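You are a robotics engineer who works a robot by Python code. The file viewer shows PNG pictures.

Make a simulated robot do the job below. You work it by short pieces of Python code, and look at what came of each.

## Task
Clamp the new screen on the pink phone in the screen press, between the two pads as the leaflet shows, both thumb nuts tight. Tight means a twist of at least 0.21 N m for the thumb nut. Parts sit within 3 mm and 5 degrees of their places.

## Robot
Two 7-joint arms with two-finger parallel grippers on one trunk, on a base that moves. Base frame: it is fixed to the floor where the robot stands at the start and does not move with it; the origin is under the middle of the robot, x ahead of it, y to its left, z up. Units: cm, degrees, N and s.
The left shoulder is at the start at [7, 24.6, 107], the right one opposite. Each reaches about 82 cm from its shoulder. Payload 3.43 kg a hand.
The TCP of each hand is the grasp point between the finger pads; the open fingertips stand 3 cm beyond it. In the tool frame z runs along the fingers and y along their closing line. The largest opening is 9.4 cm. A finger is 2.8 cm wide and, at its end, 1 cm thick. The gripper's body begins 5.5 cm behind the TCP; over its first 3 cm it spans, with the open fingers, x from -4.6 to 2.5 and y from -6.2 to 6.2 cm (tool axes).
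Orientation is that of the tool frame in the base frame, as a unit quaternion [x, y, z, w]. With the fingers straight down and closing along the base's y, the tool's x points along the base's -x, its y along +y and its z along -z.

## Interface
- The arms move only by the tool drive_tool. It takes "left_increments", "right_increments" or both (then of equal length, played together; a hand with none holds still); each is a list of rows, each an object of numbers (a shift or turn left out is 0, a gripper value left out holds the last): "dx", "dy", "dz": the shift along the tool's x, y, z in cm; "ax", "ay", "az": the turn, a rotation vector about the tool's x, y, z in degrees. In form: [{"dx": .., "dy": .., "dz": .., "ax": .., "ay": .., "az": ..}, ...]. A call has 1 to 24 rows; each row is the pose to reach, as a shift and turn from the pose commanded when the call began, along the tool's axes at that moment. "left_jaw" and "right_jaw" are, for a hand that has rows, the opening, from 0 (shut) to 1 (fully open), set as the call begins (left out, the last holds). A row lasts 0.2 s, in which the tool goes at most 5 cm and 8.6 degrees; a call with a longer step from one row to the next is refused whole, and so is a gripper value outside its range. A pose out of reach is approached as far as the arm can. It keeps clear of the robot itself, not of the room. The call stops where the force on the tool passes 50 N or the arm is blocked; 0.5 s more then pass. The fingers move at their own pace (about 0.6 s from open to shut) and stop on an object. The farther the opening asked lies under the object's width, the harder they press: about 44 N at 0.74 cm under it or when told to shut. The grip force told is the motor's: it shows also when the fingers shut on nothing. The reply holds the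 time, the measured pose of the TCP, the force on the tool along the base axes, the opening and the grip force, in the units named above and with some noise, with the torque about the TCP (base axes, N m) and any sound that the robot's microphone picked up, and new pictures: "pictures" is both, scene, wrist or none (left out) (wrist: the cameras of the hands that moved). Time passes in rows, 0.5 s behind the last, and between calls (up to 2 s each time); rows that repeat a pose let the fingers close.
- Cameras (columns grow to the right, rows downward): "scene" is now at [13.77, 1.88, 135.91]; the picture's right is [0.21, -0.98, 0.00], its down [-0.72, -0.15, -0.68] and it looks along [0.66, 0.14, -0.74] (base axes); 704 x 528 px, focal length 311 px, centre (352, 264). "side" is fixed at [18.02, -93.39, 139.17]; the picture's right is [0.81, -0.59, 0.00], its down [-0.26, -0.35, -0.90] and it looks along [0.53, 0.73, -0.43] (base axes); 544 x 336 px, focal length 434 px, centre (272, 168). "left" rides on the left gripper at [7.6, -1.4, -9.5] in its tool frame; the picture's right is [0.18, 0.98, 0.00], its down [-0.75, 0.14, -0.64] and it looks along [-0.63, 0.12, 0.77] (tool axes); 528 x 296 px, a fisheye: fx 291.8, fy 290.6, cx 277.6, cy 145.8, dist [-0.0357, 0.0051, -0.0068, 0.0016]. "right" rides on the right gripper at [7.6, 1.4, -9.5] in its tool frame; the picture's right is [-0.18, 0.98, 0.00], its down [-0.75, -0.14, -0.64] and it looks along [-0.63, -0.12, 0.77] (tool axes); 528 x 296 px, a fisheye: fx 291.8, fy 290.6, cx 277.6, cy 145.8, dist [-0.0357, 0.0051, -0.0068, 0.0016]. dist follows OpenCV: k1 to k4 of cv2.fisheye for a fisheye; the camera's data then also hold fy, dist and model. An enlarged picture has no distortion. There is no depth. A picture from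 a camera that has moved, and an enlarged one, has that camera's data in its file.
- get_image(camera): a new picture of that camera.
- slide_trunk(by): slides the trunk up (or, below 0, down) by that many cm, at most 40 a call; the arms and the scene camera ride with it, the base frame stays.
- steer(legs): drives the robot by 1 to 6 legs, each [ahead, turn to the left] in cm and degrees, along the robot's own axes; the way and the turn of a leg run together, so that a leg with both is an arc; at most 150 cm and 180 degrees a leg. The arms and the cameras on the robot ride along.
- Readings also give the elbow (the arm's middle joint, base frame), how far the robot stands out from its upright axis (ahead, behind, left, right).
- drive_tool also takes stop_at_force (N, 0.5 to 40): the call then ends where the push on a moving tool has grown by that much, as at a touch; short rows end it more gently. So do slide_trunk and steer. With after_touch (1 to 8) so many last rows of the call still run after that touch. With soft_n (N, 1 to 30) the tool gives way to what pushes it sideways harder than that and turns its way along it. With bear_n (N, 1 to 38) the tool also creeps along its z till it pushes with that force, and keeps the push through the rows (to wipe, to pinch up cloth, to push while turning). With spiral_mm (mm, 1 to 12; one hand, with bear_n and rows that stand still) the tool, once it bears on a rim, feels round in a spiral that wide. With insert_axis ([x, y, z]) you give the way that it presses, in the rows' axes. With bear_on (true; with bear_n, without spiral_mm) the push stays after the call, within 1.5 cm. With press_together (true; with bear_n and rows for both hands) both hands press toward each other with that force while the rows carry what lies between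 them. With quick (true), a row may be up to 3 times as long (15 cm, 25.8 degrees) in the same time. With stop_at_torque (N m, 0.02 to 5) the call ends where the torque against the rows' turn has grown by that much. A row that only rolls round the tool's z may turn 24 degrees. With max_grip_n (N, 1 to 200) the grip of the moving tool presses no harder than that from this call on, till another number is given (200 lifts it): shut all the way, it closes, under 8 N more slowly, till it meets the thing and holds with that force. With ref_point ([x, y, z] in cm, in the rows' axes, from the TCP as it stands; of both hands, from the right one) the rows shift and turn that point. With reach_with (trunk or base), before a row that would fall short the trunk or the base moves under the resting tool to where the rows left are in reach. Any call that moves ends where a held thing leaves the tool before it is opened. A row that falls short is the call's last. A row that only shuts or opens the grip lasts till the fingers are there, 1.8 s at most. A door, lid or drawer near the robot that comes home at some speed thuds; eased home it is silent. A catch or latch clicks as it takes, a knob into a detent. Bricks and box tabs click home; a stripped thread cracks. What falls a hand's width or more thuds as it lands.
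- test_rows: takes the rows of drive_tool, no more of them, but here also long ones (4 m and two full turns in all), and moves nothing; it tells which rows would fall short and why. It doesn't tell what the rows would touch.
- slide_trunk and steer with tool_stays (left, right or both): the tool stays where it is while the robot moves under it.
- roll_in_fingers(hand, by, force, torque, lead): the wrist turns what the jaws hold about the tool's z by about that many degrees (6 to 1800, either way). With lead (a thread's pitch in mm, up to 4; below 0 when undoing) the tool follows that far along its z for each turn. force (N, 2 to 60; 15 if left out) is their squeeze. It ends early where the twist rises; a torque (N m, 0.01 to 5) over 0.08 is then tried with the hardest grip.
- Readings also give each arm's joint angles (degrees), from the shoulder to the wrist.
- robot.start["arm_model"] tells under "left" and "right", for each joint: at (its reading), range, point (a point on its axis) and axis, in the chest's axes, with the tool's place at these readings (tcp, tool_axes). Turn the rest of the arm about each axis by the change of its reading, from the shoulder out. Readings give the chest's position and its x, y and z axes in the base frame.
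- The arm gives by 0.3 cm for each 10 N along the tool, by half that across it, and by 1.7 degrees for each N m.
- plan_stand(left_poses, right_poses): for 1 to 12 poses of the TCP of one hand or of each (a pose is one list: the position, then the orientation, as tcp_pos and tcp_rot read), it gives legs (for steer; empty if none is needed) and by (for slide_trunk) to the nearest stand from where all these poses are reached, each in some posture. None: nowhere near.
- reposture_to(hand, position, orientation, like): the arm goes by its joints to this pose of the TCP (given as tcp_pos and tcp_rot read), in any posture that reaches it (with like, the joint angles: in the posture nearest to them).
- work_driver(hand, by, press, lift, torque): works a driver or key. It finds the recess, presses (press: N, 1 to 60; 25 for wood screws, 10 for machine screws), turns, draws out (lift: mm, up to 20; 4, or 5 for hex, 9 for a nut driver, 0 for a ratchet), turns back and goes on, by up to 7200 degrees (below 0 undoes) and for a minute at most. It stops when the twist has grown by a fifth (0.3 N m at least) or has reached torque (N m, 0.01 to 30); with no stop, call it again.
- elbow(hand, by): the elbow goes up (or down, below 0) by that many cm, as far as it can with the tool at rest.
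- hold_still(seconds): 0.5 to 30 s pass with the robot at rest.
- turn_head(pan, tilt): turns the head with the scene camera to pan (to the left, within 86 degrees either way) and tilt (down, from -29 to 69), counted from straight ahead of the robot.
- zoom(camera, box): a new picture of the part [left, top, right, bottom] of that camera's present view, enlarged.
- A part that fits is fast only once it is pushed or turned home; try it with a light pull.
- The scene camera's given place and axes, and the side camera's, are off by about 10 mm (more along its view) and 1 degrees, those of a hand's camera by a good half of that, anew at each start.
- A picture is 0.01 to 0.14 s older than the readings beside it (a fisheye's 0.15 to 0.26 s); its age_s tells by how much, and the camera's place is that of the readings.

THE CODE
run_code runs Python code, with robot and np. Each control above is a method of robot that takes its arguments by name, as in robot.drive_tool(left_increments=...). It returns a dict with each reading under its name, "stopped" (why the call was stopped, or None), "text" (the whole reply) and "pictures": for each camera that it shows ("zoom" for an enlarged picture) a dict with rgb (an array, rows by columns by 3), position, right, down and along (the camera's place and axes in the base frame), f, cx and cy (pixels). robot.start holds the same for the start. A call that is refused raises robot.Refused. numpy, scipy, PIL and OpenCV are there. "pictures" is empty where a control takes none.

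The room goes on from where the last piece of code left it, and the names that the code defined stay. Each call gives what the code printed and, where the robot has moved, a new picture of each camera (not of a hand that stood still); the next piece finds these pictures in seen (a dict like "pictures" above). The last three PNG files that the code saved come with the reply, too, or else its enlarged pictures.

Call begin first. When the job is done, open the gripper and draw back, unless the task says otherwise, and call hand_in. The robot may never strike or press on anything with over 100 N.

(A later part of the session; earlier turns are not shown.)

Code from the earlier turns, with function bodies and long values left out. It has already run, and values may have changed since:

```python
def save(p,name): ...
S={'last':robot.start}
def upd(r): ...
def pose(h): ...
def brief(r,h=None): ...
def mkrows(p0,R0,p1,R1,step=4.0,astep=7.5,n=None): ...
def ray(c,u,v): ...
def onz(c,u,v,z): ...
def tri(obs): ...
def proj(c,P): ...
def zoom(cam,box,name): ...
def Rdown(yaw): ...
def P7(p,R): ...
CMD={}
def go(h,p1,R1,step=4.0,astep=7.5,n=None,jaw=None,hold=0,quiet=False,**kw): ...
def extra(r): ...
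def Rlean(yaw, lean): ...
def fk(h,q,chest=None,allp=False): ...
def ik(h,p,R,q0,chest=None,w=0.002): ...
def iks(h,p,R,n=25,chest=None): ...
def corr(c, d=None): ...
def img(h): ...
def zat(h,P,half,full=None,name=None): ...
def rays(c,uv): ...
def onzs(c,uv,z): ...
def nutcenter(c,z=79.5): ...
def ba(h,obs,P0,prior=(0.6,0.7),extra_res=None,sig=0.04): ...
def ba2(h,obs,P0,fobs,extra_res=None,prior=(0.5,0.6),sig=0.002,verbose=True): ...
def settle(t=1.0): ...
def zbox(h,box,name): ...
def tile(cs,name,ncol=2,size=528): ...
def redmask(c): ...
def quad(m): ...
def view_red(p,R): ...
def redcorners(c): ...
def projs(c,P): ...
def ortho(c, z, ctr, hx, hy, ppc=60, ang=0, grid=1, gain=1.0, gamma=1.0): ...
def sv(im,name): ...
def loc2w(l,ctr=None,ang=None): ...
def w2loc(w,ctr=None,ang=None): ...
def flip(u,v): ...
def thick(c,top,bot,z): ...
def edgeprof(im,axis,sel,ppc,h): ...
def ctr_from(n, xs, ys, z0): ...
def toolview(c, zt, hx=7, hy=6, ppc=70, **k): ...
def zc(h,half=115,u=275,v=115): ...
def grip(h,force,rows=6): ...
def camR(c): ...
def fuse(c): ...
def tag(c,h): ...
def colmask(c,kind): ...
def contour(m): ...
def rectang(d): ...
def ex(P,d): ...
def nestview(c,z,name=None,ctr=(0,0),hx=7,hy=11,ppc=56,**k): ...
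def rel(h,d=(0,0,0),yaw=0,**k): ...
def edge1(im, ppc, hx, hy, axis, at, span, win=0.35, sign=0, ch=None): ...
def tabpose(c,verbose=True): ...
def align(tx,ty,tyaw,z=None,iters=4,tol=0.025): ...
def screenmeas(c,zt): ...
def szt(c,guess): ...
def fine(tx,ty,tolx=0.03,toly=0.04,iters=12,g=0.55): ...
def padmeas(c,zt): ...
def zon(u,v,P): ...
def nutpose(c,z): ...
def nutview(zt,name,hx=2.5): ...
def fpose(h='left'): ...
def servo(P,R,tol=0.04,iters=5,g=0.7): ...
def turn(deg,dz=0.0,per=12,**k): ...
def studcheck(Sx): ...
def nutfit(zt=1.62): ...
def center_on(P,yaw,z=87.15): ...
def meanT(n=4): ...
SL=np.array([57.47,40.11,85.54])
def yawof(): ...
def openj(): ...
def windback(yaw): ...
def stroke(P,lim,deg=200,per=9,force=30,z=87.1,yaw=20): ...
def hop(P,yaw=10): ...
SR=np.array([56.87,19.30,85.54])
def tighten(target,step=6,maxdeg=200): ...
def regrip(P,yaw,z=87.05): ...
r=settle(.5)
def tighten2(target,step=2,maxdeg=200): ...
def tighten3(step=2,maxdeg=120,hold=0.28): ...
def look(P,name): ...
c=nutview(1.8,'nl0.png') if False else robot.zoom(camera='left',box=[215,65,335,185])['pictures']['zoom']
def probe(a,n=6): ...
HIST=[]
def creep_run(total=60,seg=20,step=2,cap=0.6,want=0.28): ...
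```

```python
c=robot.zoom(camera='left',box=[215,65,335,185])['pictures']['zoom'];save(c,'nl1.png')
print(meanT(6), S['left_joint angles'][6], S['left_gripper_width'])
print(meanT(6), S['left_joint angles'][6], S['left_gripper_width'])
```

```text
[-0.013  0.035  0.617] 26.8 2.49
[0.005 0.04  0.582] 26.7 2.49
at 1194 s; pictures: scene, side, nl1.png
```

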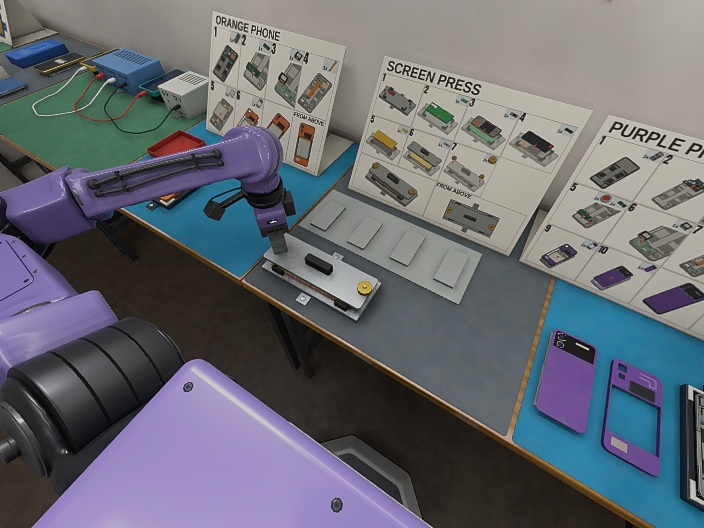

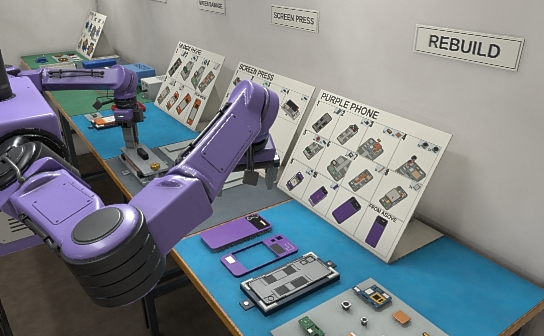

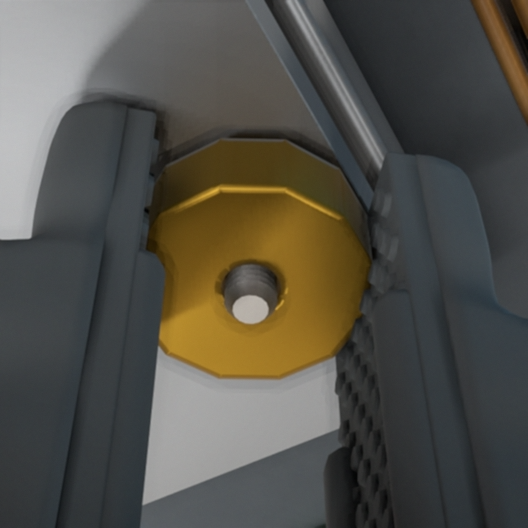

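```python
def stepT(a):
    r=upd(robot.drive_tool(left_increments=[dict(az=a)]));extra(r);CMD.pop('left',None)
    t0=r['left_wrist_torque'][2];settle(1.0);t=float(meanT(3)[2])
    print('step',a,'T',t0,'rest',t,'j7',S['left_joint angles'][6],'w',S['left_gripper_width']);return t
for i in range(7):
    t=stepT(-0.5)
    if t<=-0.24:break
print(meanT(6))
```

```text
step -0.5 T 0.35 rest 0.313 j7 27.0 w 2.49
step -0.5 T 0.04 rest 0.1 j7 26.9 w 2.49
step -0.5 T 0.02 rest 0.123 j7 27.3 w 2.49
step -0.5 T -0.07 rest 0.027 j7 27.7 w 2.49
step -0.5 T -0.14 rest -0.043 j7 28.1 w 2.49
step -0.5 T -0.15 rest -0.047 j7 28.5 w 2.49
step -0.5 T -0.16 rest -0.03 j7 29.0 w 2.49
[ 0.002 -0.002 -0.032]
at 1218 s; pictures: scene, side
```

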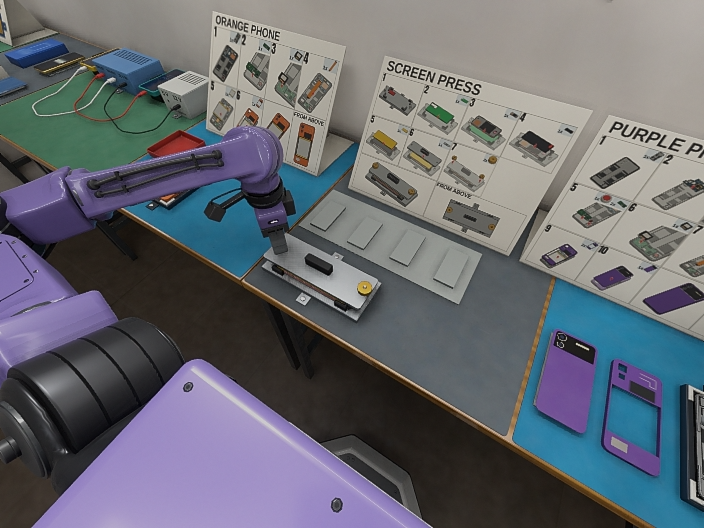

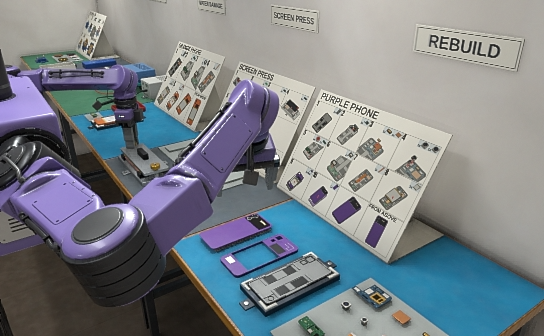

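```python
cprev=c
c2=robot.zoom(camera='left',box=[215,65,335,185])['pictures']['zoom']
from PIL import Image
def crop(c,b=(130,120,390,400),k=3):
    return np.array(Image.fromarray(np.asarray(c['rgb']).astype(np.uint8)).crop(b).resize(((b[2]-b[0])*k,(b[3]-b[1])*k),Image.BICUBIC))
A=crop(cprev);B=crop(c2)
Image.fromarray(np.hstack([A,B])).save('cmp.png')
ga=A.mean(2);gb=B.mean(2)
Image.fromarray(np.clip(np.dstack([ga,gb,gb])*1.8,0,255).astype(np.uint8)).save('ovl.png')
```

```text
at 1218 s; pictures: cmp.png, ovl.png
```

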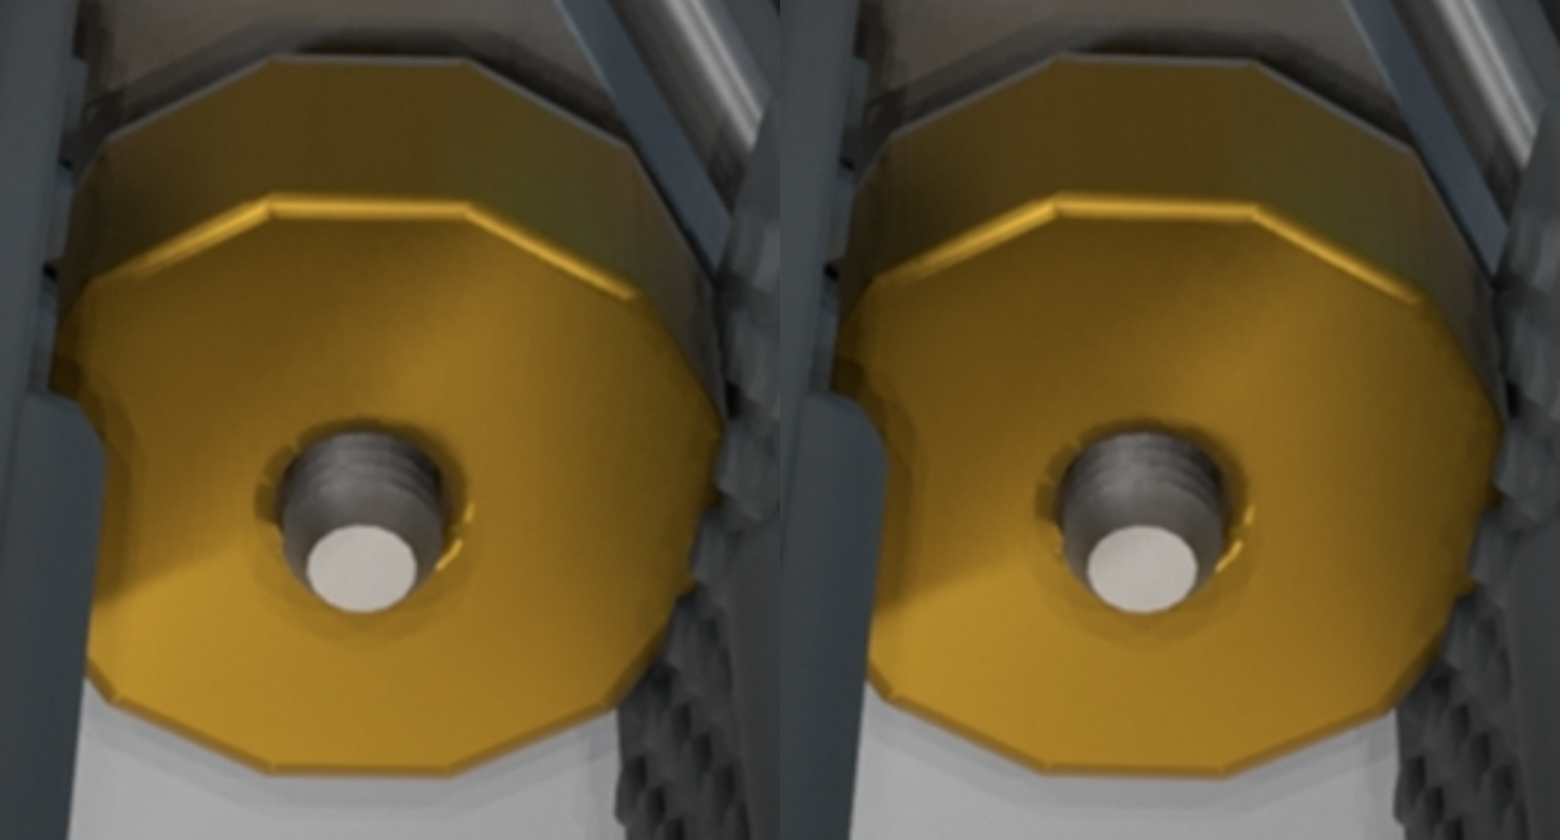

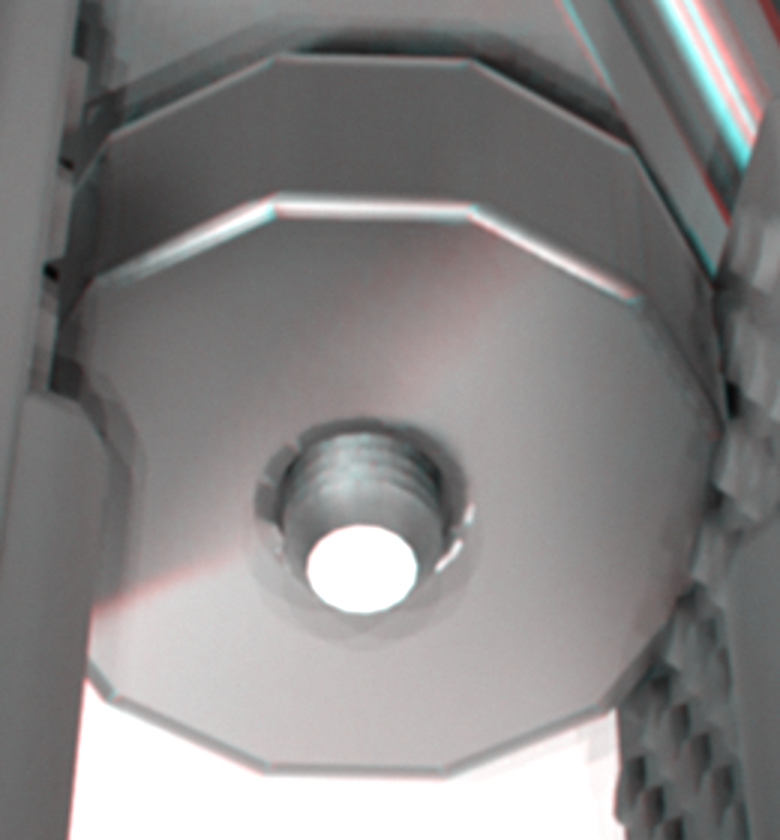

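```python
for i in range(12):
    t=stepT(1.0 if i<2 else 0.5)
    if t>=0.48:break
print(meanT(6))
c3=robot.zoom(camera='left',box=[215,65,335,185])['pictures']['zoom']
Image.fromarray(np.hstack([crop(cprev),crop(c3)])).save('cmp.png')
```

```text
step 1.0 T 0.19 rest 0.14 j7 28.7 w 2.49
step 1.0 T 0.41 rest 0.427 j7 27.8 w 2.49
step 0.5 T 0.41 rest 0.45 j7 27.8 w 2.49
step 0.5 T 0.65 rest 0.63 j7 27.3 w 2.52
[0.01  0.018 0.568]
at 1233 s; pictures: scene, side, cmp.png
```

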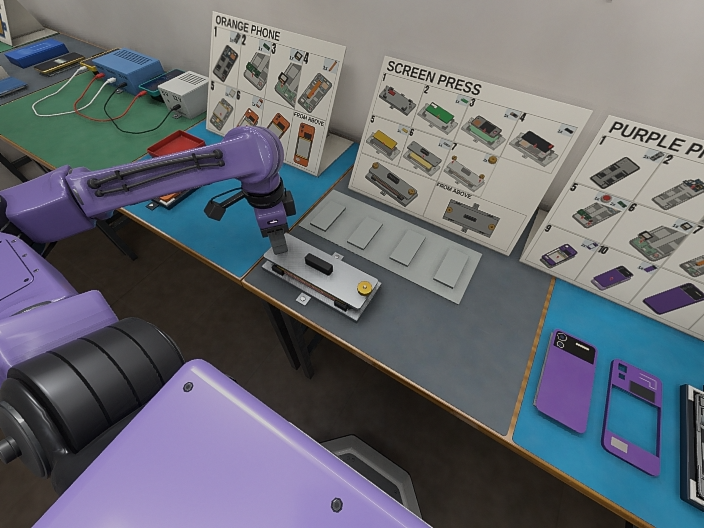

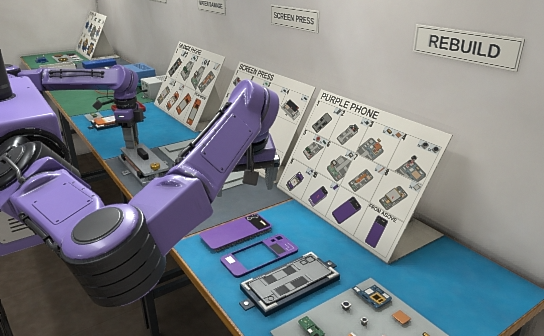

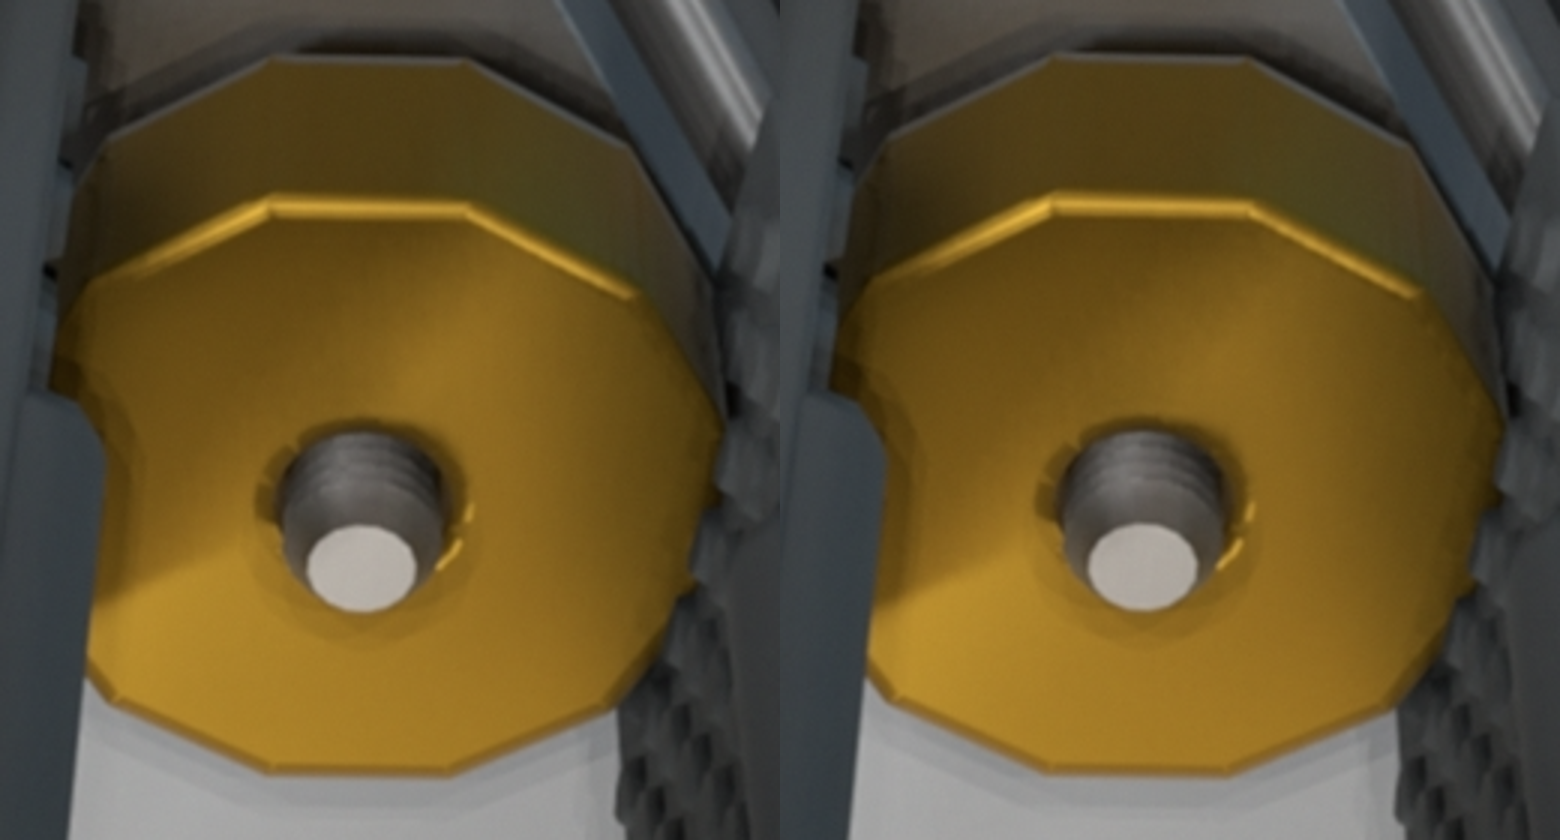

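```python
openj()
p,Rm=pose('left');go('left',p+[0,0,4.5],Rm,step=1.2,quiet=True)
go('left',[57.4,40.1,93],Rdown(10),step=2,jaw=1,quiet=True)
cL3=look(SL,'nutL3')
go('left',[56,40,98],Rdown(0),step=2,quiet=True)
go('left',[56,30,100],Rdown(0),step=3)
settle(1)
```

```text
[54.91 40.11 89.81] [149.8, 100.3, 35.6, 127.9, -51.2, -123.4, 86.7] [0.3, 0.5, 1.0]
left pos [56.01, 30.22, 99.93] rot [0.0, 1.0, 0.001, 0.0] F [-1.0, 0.1, -0.2] T [-0.03, 0.0, -0.01] w 9.41 g 0.1
stopped: None clock 1242.0
at 1243 s; pictures: scene, left, side, nutL3.png
```

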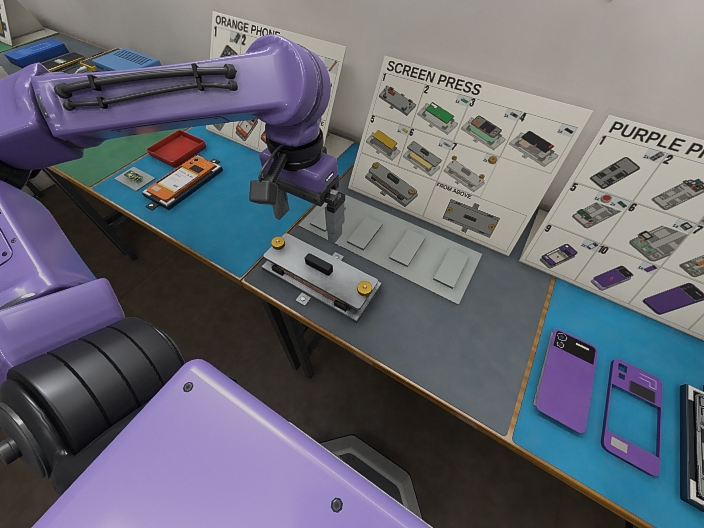

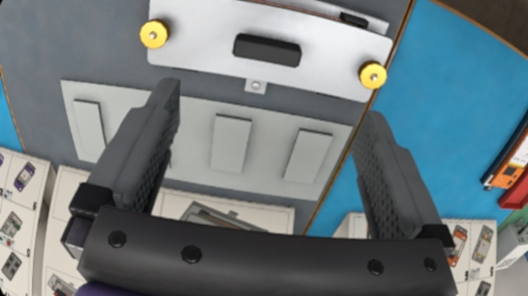

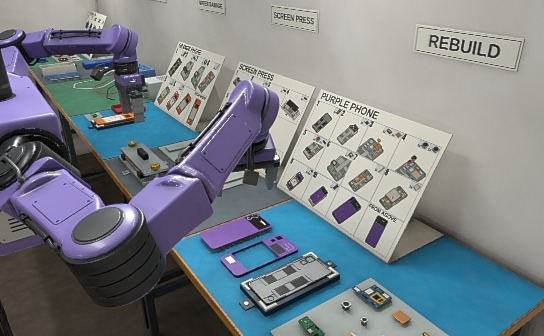

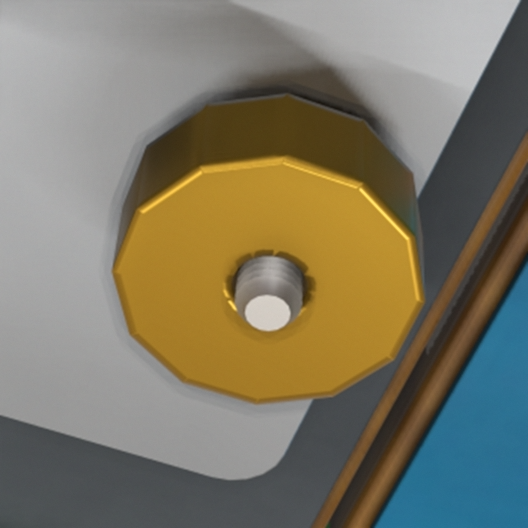

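```python
def both():
    f=img('left')
    return [np.asarray(zat('left',np.array(P)+[0,0,-.5],22,full=f)['rgb']).astype(np.uint8) for P in (SL,SR)]
a=both();r=settle(30);extra(r);b=both()
Image.fromarray(np.vstack([np.hstack(a),np.hstack(b)])).save('wait.png')
_=zoom('scene',[255,220,391,322],'final')
```

```text
at 1273 s; pictures: scene, side, wait.png, final.png
```

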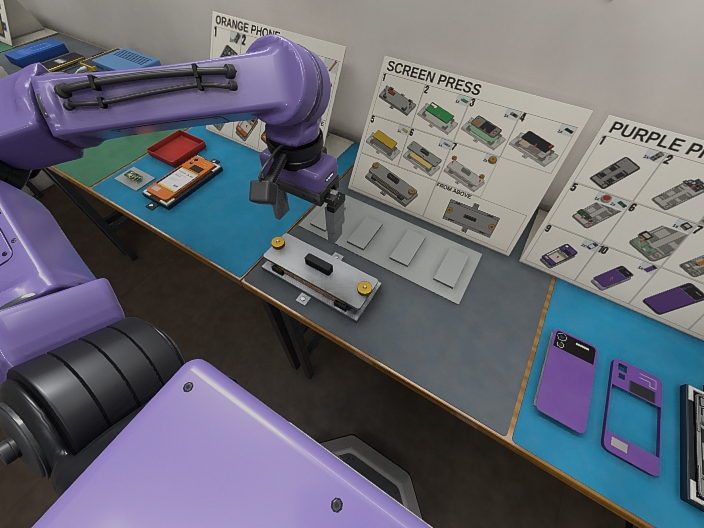

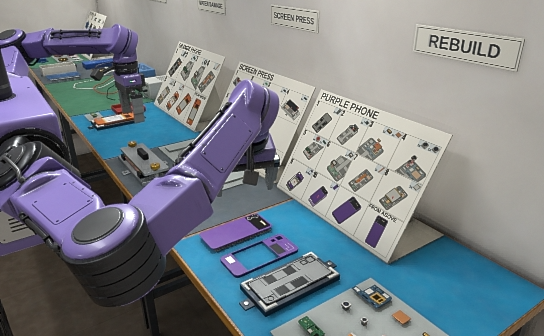

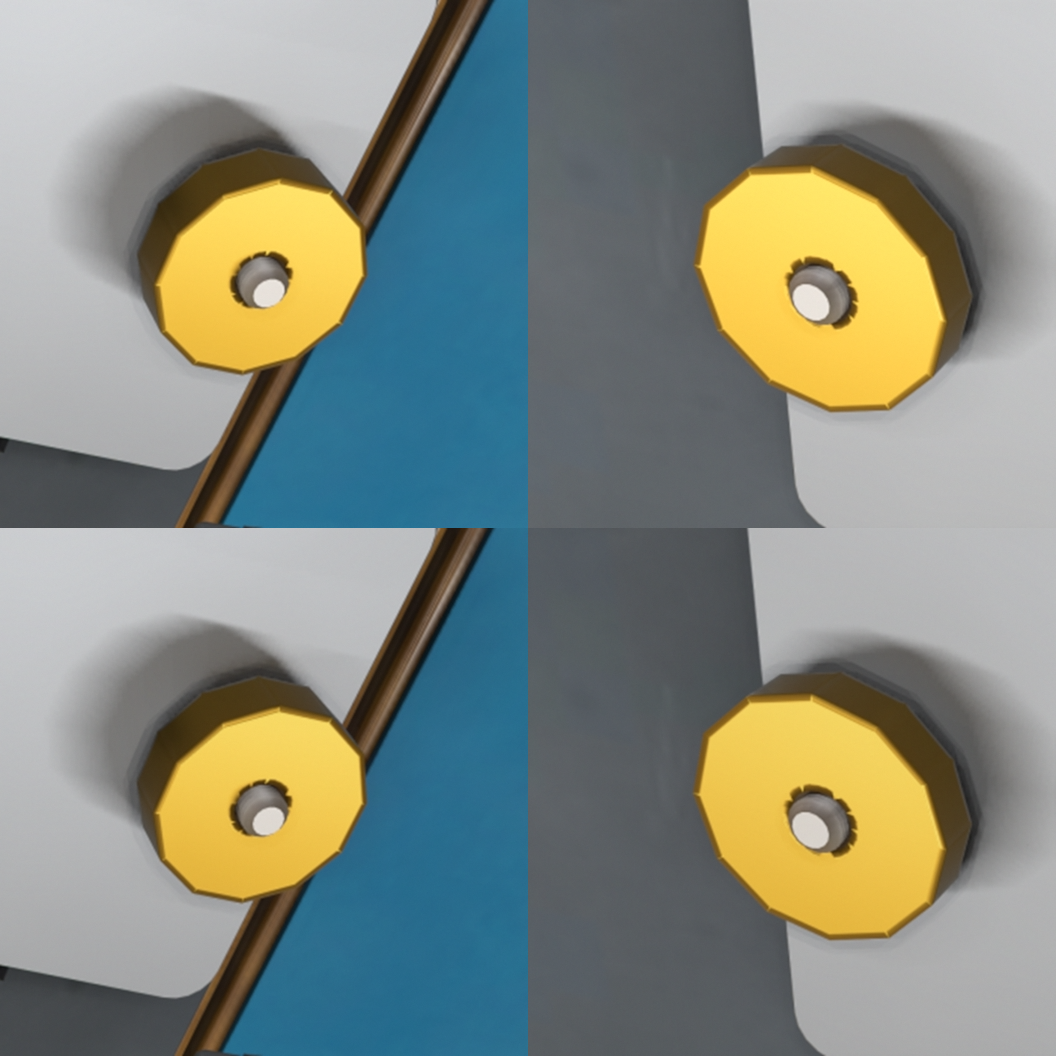

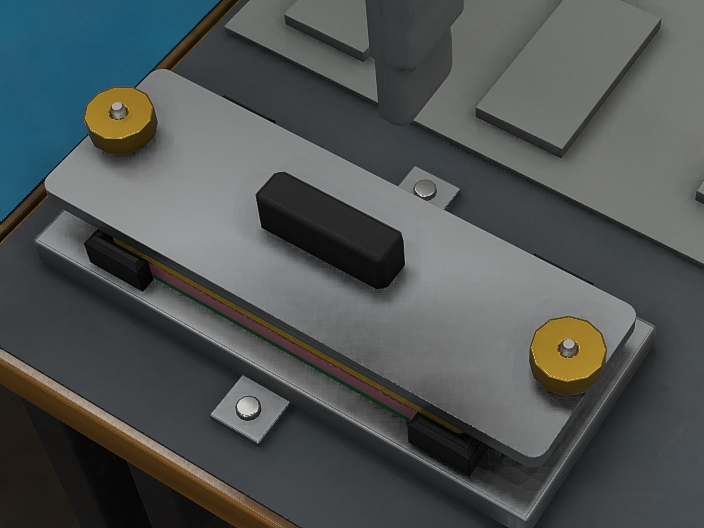

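```python
go('left',[56,42,104],Rdown(0),step=3,quiet=True)
go('right',[58,-10,96],Rlean(85,44),step=3,quiet=True)
r=go('right',[57.5,1,88.8],Rlean(85,44),step=1.5,stop_at_force=5)
settle(1)
c=zat('right',np.array([57,21,82.8]),45,name='endview')
Image.fromarray(np.asarray(c['rgb']).astype(np.uint8)[::-1,::-1]).resize((1056,1056),Image.BICUBIC).save('endview.png')
```

```text
right pos [57.35, 1.05, 88.66] rot [-0.626, 0.685, 0.253, 0.275] F [0.4, 0.1, -0.2] T [0.0, -0.01, -0.01] w 9.41 g 0.0
stopped: None clock 1282.5
at 1284 s; pictures: scene, right, left, side, endview.png
```

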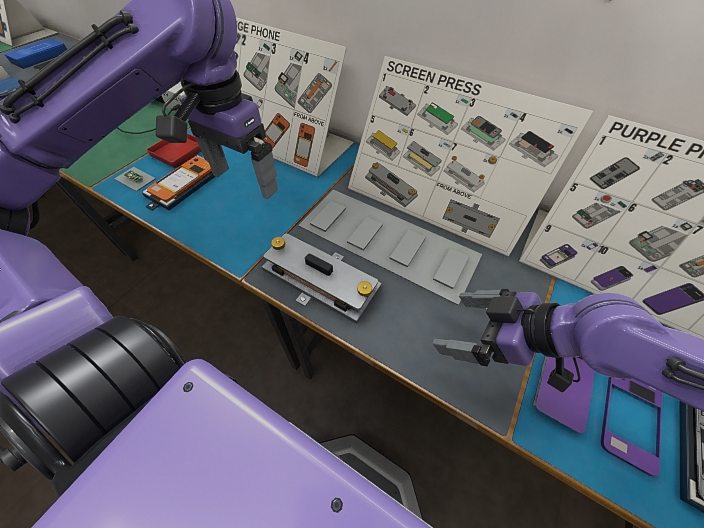

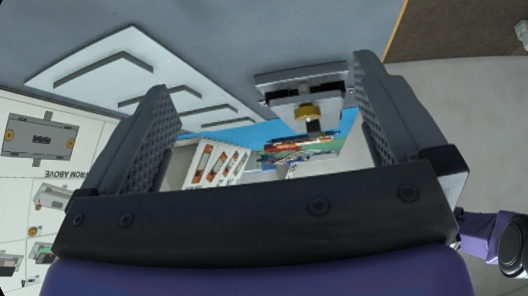

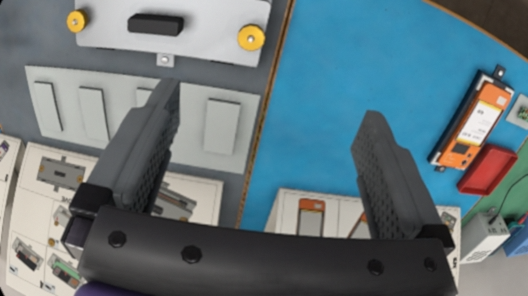

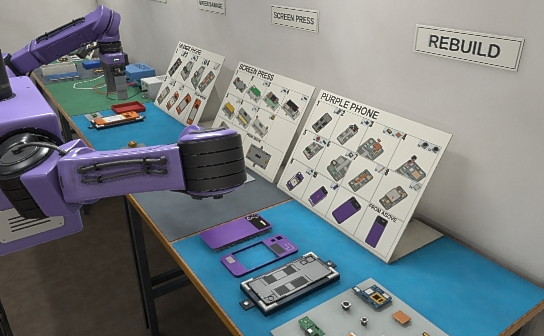

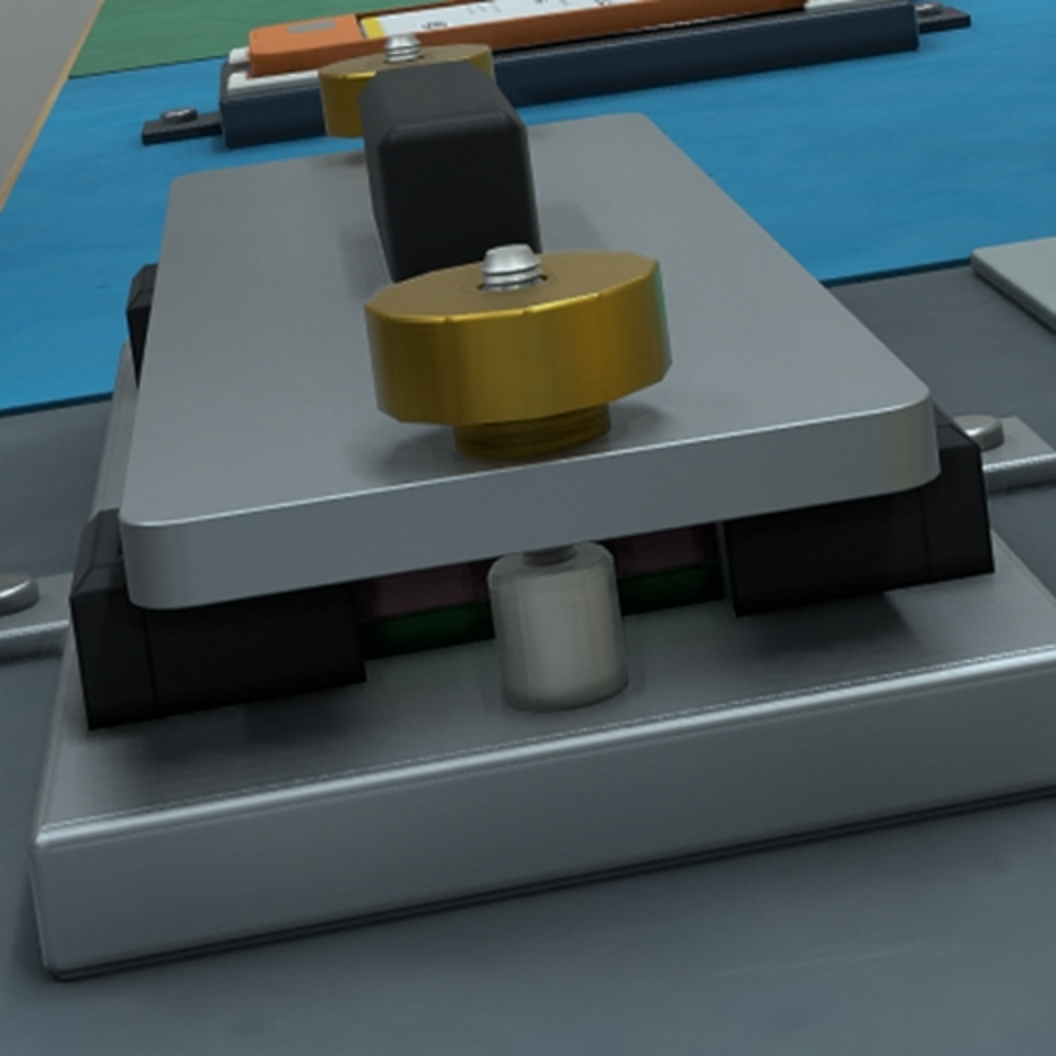

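```python
go('right',[57.5,-2,96],Rlean(85,44),step=2,quiet=True)
go('right',[58,-20,103],Rlean(70,25),step=3)
r=settle(2);extra(r)
print(pose('left')[0],pose('right')[0],S['left_gripper_width'],S['right_gripper_width'])
```

```text
right pos [57.94, -19.92, 102.91] rot [-0.56, 0.8, 0.126, 0.177] F [0.1, 1.1, 0.1] T [0.01, 0.0, -0.01] w 9.41 g 0.0
stopped: None clock 1286.9
[ 55.89  42.09 103.96] [ 57.96 -19.94 102.91] 9.41 9.41
at 1289 s; pictures: scene, right, side
```

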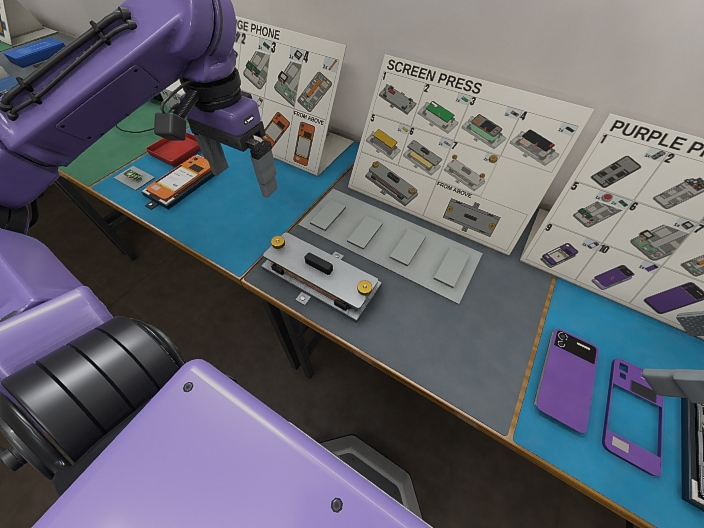

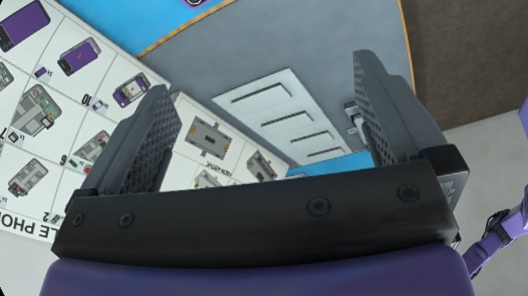

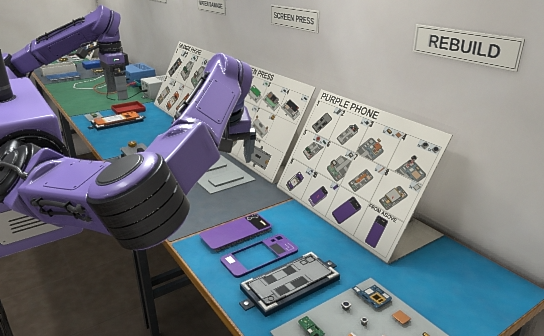

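Request:
hand_in()

```text
Handed in.
```

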